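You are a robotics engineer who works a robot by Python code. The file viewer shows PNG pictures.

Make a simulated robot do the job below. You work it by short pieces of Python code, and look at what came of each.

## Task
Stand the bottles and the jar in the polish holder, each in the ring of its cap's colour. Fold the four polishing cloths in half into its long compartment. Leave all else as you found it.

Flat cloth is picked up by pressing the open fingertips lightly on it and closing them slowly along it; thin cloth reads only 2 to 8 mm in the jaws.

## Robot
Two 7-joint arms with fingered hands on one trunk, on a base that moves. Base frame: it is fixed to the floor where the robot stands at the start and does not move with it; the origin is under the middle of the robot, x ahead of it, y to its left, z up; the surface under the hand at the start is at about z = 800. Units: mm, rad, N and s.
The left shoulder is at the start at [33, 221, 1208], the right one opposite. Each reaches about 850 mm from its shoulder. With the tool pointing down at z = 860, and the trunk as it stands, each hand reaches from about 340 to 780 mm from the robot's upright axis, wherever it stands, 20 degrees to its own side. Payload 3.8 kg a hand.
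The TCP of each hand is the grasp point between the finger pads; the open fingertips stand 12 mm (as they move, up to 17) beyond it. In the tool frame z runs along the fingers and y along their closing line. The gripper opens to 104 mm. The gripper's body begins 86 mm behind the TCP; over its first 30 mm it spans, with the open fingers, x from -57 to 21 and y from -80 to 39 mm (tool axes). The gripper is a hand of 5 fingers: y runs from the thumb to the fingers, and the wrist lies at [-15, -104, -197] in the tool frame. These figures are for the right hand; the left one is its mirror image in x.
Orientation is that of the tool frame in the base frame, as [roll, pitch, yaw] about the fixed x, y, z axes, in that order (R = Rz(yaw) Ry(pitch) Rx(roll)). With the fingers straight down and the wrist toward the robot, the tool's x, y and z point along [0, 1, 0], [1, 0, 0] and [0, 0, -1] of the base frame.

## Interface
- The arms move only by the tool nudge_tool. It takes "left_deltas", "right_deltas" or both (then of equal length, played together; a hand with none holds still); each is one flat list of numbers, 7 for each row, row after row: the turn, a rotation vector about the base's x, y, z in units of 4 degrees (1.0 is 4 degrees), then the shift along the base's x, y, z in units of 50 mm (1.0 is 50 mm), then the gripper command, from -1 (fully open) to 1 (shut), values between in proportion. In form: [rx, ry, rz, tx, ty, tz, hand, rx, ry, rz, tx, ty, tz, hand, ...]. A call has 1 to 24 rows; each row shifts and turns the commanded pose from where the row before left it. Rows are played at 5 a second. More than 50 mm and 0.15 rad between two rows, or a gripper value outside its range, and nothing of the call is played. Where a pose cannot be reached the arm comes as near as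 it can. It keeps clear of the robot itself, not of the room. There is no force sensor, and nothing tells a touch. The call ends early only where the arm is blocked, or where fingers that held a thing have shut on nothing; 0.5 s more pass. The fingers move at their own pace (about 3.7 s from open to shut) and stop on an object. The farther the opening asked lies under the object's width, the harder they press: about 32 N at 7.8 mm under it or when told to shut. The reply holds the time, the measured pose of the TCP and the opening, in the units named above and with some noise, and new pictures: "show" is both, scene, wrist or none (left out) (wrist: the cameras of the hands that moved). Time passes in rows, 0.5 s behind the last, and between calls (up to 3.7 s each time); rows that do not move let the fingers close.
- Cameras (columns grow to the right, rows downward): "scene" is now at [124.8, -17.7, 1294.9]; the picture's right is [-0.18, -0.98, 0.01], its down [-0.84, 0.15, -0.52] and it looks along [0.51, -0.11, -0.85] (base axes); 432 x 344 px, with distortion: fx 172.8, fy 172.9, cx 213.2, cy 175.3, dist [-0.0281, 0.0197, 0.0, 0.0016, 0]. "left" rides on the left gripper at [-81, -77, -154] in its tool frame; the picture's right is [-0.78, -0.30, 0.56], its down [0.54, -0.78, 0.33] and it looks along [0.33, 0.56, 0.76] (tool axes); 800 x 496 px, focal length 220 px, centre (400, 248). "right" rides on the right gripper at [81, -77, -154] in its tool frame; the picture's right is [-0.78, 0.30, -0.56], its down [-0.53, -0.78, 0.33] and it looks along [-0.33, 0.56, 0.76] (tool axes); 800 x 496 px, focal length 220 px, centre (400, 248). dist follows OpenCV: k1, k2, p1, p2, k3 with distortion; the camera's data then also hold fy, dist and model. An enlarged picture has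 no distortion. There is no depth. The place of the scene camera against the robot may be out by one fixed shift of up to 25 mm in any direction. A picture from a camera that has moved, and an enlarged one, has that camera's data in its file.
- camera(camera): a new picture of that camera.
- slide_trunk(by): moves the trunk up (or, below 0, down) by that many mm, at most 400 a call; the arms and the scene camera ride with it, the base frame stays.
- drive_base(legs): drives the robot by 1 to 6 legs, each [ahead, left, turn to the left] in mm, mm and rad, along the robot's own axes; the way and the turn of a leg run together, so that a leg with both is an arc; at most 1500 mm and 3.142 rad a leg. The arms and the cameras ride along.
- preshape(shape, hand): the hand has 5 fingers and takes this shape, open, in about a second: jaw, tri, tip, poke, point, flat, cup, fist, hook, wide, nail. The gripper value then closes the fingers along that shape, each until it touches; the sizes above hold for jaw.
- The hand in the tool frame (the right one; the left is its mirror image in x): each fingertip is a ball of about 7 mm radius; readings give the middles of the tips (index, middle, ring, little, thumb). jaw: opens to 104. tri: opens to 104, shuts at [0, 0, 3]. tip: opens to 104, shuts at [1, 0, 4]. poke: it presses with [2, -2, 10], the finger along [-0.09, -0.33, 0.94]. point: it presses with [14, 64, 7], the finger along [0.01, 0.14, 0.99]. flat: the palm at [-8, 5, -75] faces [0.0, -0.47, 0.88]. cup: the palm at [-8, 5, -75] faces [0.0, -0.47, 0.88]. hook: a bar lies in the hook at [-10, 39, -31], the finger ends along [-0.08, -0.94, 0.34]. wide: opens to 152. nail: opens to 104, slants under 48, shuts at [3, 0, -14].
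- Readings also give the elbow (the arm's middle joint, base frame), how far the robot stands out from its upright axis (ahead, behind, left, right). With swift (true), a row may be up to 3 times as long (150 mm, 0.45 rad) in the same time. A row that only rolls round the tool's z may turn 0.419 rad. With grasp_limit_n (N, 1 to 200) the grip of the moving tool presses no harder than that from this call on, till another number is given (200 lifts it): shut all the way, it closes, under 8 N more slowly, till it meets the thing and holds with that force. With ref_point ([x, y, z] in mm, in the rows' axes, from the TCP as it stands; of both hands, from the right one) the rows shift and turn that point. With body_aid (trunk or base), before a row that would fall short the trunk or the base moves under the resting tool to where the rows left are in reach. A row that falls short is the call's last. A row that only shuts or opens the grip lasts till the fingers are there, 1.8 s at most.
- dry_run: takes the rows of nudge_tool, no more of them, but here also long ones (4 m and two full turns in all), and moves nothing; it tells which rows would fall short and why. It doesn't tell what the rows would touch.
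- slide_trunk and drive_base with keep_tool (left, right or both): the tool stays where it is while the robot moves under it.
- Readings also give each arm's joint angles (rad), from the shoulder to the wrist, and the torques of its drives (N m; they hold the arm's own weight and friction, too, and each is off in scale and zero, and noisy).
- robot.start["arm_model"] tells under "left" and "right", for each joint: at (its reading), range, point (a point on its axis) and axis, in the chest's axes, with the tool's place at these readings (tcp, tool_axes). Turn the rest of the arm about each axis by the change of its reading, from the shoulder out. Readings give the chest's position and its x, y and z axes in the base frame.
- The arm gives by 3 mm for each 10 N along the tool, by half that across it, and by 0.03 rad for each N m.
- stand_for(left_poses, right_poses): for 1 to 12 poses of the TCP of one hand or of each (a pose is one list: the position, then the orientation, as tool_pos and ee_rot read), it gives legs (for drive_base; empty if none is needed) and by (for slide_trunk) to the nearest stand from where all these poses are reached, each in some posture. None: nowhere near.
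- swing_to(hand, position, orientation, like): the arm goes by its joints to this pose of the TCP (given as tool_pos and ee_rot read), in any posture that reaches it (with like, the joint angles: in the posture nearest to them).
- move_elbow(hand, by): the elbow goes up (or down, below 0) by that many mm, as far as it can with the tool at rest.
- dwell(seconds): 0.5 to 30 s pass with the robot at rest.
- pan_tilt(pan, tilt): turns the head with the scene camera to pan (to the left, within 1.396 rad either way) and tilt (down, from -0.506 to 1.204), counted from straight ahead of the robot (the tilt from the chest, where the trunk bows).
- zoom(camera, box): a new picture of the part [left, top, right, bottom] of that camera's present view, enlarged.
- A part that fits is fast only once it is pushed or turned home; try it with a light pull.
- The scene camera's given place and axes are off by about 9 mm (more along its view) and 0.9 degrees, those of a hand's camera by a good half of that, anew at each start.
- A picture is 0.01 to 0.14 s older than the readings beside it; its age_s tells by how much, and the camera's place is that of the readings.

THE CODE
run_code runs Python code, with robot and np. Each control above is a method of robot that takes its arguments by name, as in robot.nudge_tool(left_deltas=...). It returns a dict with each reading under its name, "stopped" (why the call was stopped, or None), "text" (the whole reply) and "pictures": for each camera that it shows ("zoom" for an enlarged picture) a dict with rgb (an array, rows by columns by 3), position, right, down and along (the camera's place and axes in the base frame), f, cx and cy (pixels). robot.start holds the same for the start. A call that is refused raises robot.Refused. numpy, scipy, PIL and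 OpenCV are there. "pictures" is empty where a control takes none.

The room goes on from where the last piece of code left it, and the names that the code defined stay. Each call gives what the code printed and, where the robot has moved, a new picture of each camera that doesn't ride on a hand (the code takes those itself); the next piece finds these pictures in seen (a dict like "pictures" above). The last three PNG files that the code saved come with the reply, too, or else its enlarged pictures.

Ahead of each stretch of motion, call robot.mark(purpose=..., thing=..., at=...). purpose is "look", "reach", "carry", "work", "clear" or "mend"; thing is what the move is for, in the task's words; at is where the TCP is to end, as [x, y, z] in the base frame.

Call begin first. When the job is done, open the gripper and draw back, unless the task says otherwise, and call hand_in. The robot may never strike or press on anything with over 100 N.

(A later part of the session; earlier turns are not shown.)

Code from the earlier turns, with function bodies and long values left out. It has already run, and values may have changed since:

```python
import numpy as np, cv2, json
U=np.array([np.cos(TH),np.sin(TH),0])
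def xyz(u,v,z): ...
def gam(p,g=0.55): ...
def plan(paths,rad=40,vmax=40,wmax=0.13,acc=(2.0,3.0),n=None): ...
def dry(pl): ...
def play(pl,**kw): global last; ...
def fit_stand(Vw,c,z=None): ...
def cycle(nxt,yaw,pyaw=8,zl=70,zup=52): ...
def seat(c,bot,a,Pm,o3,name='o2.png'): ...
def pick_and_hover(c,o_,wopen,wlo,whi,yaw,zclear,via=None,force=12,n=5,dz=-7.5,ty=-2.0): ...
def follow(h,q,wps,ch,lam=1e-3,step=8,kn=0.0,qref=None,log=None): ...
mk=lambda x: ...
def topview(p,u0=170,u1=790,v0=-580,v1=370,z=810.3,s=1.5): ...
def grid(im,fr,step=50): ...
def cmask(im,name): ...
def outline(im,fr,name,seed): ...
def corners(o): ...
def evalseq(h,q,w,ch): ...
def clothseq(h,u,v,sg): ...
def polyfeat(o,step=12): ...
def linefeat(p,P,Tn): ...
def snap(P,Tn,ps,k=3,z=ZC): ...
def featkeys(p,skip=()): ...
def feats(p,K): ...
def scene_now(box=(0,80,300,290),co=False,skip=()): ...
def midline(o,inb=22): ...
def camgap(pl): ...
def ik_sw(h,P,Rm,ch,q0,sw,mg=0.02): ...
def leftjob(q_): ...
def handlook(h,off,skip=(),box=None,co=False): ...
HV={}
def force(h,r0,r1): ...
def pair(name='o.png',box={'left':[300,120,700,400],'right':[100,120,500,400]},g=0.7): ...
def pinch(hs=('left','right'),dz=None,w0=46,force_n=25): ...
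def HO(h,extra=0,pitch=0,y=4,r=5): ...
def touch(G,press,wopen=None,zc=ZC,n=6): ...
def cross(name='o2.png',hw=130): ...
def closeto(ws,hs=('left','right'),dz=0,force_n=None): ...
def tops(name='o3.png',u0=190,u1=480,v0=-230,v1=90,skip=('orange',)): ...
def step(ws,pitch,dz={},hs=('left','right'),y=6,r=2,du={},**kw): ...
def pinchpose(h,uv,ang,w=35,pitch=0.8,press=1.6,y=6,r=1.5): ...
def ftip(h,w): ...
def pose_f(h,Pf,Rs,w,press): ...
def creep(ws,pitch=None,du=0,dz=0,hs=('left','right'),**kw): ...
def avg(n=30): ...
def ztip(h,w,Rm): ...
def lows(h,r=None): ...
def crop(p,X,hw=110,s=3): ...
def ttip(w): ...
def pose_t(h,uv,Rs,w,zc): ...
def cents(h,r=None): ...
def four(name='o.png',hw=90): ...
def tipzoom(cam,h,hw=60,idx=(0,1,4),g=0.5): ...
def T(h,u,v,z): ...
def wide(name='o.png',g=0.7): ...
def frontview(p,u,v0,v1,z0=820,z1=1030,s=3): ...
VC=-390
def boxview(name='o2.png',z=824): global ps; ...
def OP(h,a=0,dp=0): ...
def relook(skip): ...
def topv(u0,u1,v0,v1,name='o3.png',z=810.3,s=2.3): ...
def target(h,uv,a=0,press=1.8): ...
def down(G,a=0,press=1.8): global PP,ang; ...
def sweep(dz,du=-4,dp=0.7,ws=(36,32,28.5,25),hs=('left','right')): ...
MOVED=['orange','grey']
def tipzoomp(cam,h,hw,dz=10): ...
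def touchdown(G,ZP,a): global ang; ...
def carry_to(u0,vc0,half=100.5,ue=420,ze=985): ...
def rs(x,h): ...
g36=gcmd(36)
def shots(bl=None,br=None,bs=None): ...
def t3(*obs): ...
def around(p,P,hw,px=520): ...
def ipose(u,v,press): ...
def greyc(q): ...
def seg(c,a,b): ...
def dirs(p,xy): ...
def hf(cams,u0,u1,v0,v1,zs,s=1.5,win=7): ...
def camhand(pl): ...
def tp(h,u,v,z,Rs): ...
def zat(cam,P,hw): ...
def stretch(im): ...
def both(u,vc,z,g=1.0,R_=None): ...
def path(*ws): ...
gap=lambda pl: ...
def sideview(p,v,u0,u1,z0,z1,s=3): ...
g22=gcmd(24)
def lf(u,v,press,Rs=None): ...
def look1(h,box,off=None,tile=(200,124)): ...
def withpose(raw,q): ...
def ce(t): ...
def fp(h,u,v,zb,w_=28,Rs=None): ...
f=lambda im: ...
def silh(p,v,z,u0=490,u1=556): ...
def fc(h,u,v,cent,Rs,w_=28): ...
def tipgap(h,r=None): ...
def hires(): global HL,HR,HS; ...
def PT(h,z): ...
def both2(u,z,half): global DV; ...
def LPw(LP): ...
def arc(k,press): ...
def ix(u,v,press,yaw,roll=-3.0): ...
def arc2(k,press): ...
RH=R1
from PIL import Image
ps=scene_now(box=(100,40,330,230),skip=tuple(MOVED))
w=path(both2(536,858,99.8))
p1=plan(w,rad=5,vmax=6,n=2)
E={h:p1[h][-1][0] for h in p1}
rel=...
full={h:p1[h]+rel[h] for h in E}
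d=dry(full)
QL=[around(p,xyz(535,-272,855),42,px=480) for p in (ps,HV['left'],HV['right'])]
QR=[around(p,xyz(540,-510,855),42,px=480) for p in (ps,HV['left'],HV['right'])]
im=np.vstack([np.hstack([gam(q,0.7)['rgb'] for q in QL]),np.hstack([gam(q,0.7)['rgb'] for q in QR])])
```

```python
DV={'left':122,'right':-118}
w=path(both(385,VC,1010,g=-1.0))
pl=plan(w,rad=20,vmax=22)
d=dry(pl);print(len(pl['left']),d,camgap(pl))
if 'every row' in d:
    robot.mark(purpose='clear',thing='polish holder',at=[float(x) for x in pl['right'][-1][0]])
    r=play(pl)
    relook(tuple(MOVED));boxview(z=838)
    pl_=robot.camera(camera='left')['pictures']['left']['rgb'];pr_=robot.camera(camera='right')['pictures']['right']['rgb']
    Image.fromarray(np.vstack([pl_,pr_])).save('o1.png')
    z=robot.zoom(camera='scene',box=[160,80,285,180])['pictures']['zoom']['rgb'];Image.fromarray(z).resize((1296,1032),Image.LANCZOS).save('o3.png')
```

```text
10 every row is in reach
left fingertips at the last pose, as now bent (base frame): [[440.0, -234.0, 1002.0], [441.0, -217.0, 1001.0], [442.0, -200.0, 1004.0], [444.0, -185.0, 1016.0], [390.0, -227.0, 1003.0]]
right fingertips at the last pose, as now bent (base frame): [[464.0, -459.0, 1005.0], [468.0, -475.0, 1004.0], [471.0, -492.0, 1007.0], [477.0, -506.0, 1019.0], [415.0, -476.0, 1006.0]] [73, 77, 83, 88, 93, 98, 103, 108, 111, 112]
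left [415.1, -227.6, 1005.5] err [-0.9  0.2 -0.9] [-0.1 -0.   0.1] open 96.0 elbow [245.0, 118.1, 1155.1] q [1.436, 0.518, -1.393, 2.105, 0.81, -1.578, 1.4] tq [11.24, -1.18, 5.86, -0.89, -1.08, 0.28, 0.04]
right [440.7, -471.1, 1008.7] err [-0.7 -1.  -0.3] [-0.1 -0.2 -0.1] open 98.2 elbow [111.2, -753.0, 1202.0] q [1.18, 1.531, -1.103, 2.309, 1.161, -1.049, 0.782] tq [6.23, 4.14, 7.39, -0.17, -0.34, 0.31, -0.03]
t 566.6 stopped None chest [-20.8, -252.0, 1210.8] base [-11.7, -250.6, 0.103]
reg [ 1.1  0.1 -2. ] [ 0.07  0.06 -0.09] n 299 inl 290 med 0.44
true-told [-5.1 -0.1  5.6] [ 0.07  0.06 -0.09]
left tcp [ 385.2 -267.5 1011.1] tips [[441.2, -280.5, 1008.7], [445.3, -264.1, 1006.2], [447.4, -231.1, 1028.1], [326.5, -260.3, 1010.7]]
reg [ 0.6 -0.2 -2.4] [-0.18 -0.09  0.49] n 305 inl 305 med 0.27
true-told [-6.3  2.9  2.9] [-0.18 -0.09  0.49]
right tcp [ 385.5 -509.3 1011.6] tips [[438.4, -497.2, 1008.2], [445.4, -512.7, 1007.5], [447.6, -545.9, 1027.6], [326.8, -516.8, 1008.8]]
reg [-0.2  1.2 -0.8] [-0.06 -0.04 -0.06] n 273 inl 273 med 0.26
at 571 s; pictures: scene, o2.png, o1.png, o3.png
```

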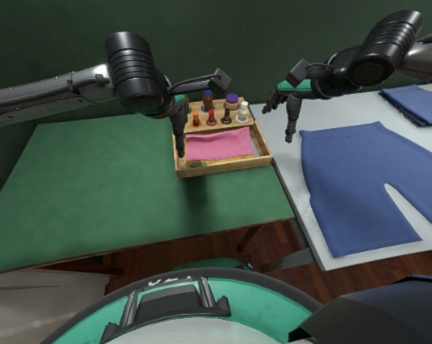

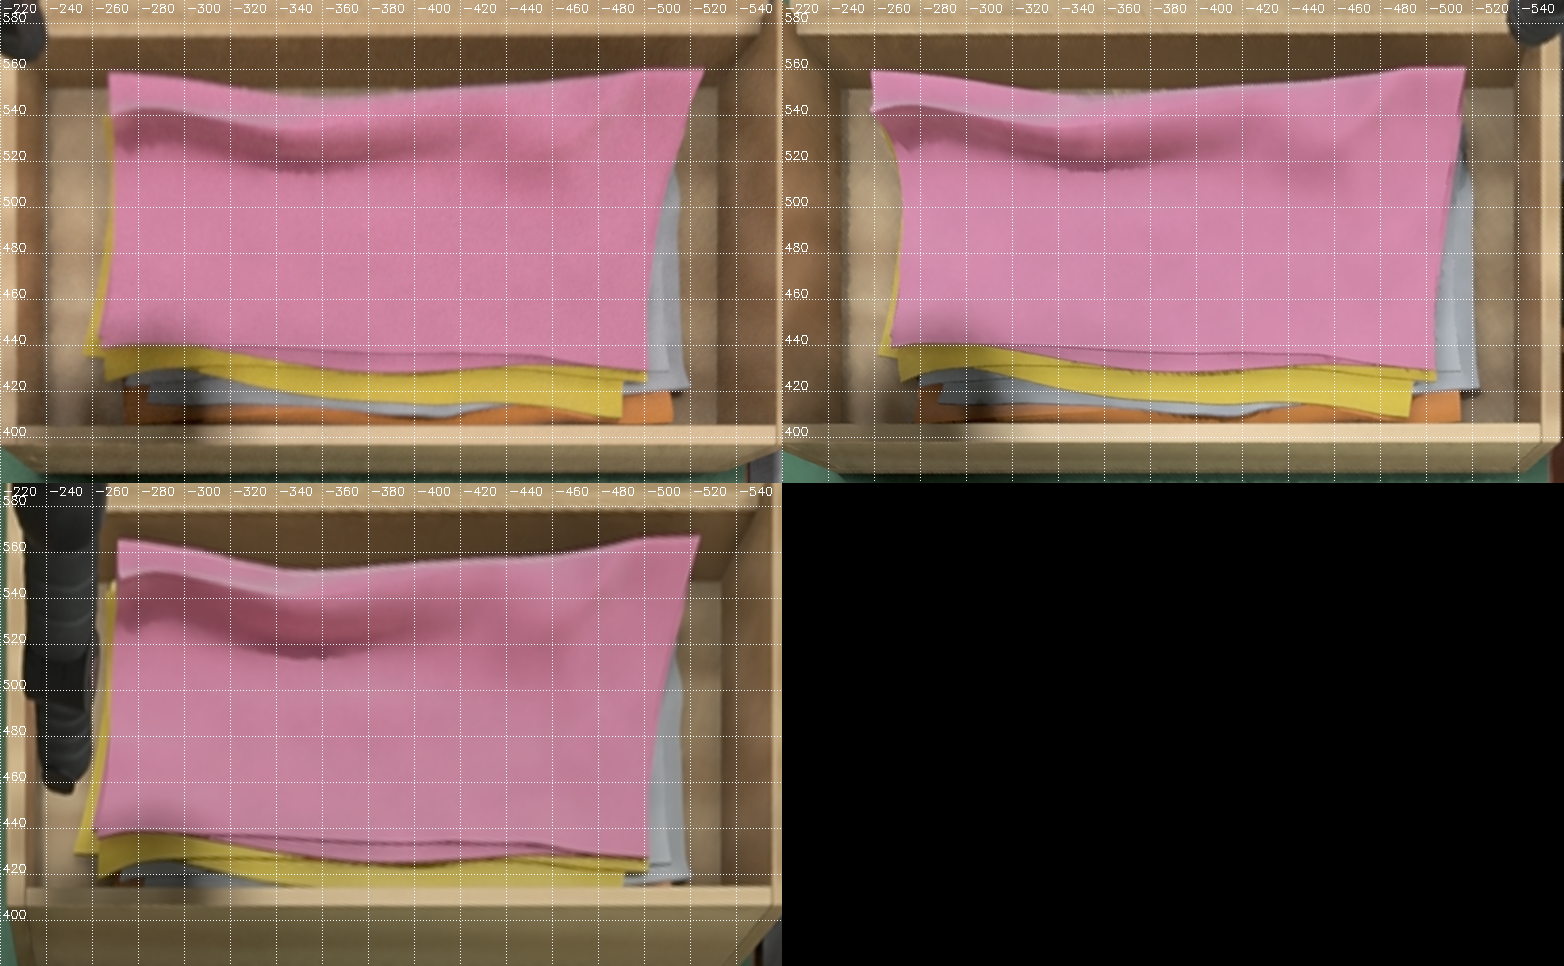

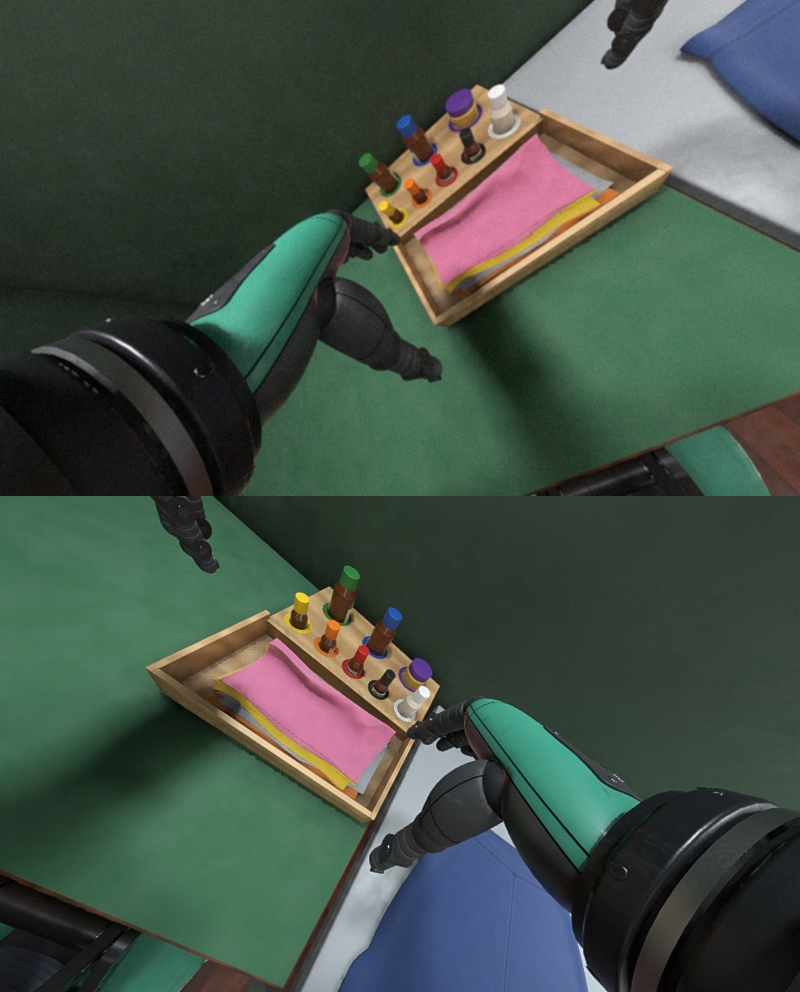

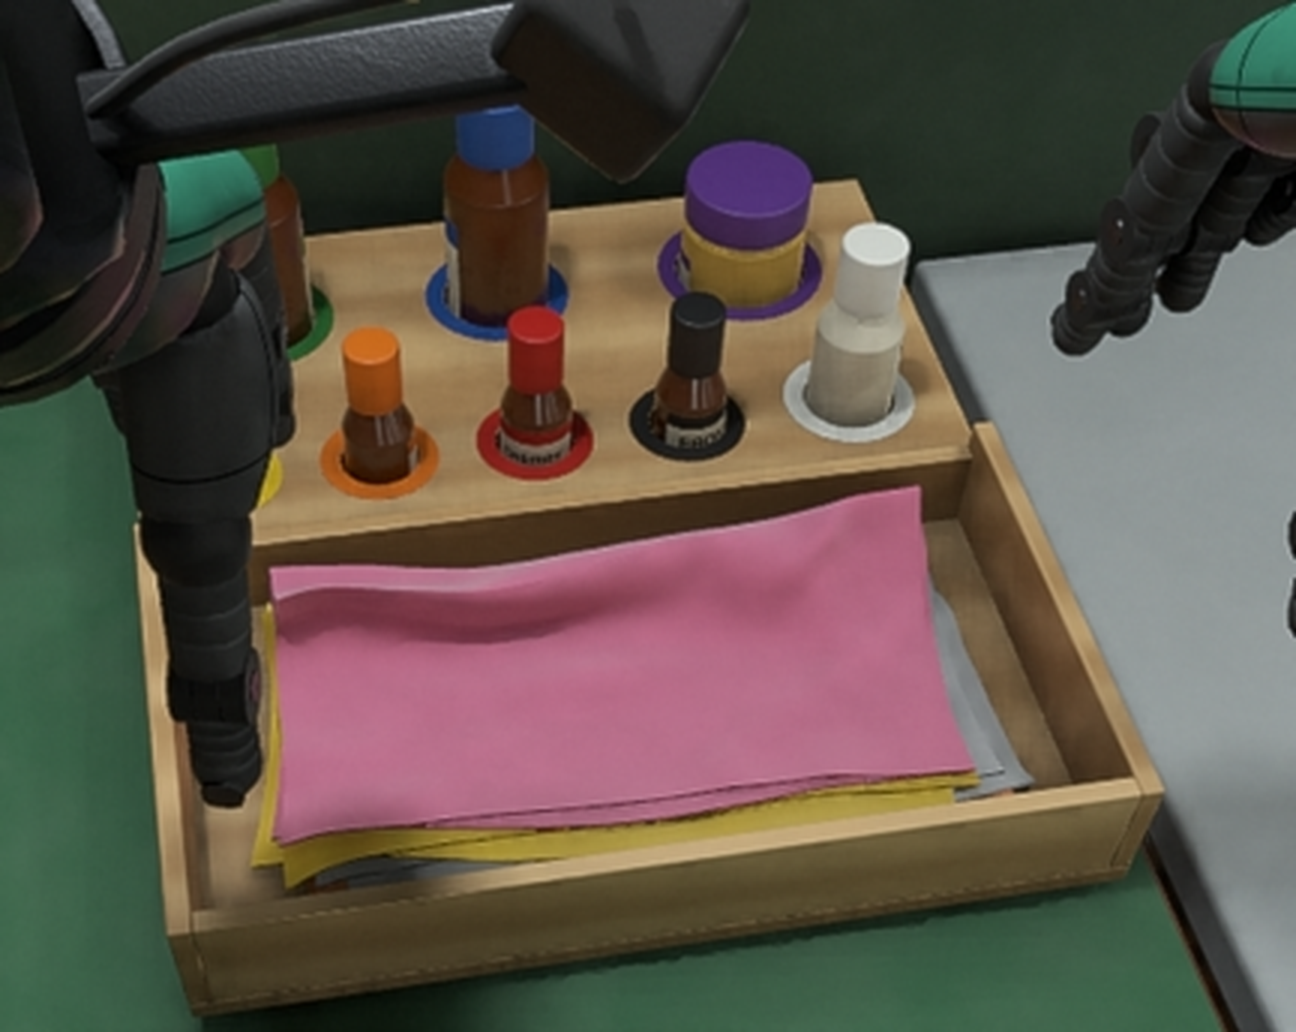

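```python
a=robot.zoom(camera='right',box=[240,55,470,250])['pictures']['zoom']['rgb']
b=robot.zoom(camera='left',box=[340,65,570,260])['pictures']['zoom']['rgb']
H=min(a.shape[0],b.shape[0]);Image.fromarray(np.hstack([a[:H],b[:H]])).save('o1.png')
s0=robot.start['pictures']['scene']['rgb'];s1=robot.camera(camera='scene')['pictures']['scene']['rgb']
Image.fromarray(np.hstack([s0,s1])).resize((1728,688),Image.LANCZOS).save('o2.png')
```

```text
at 574 s; pictures: o1.png, o2.png
```

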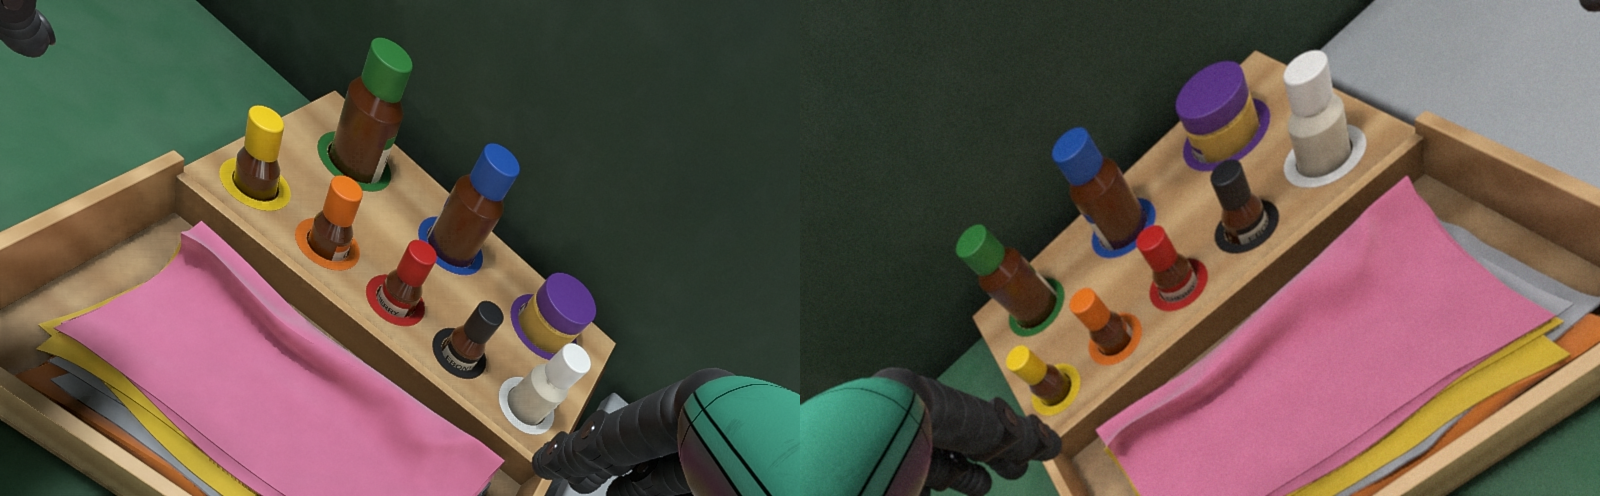

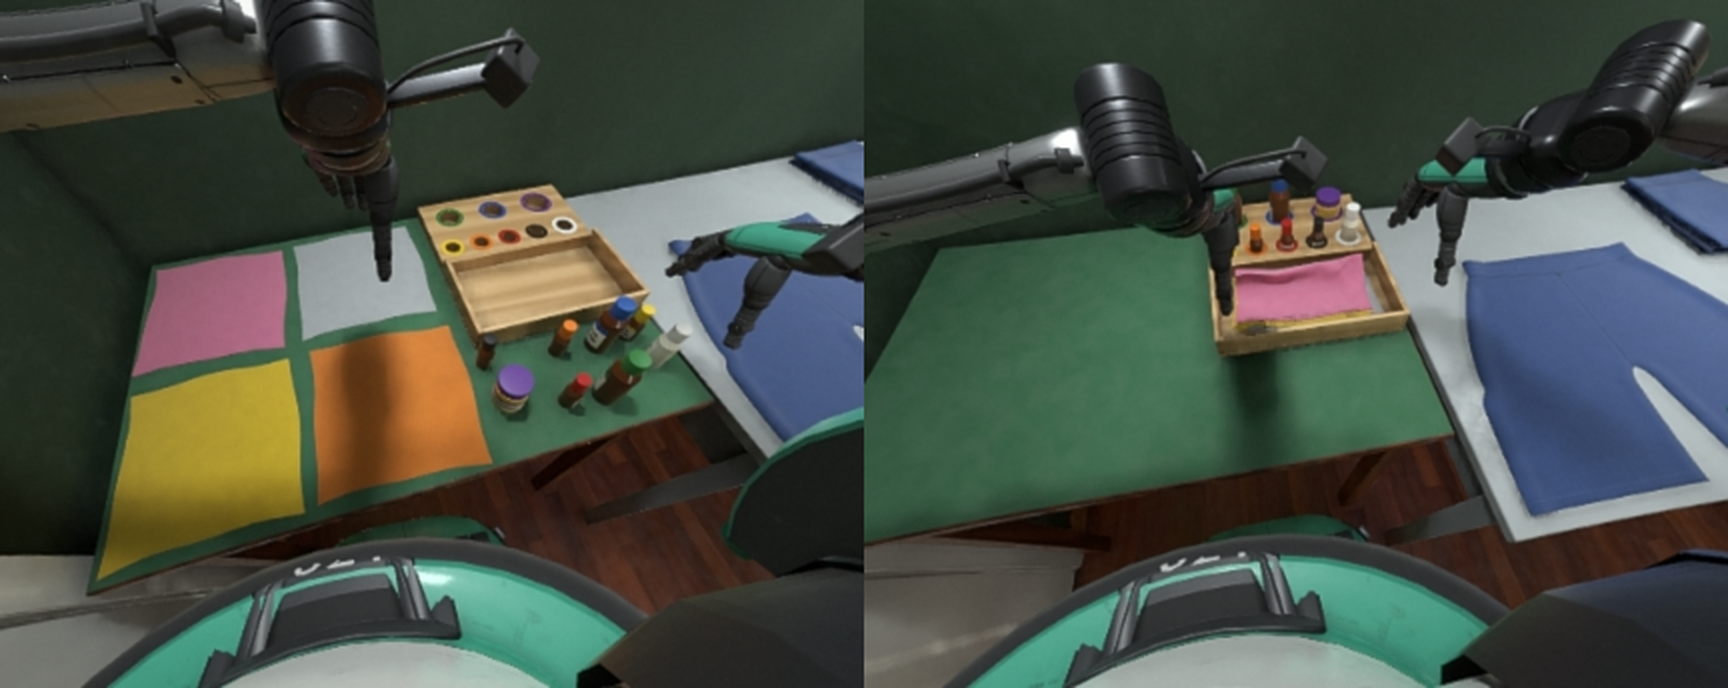

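Request:
hand_in()

```text
Handed in.
```

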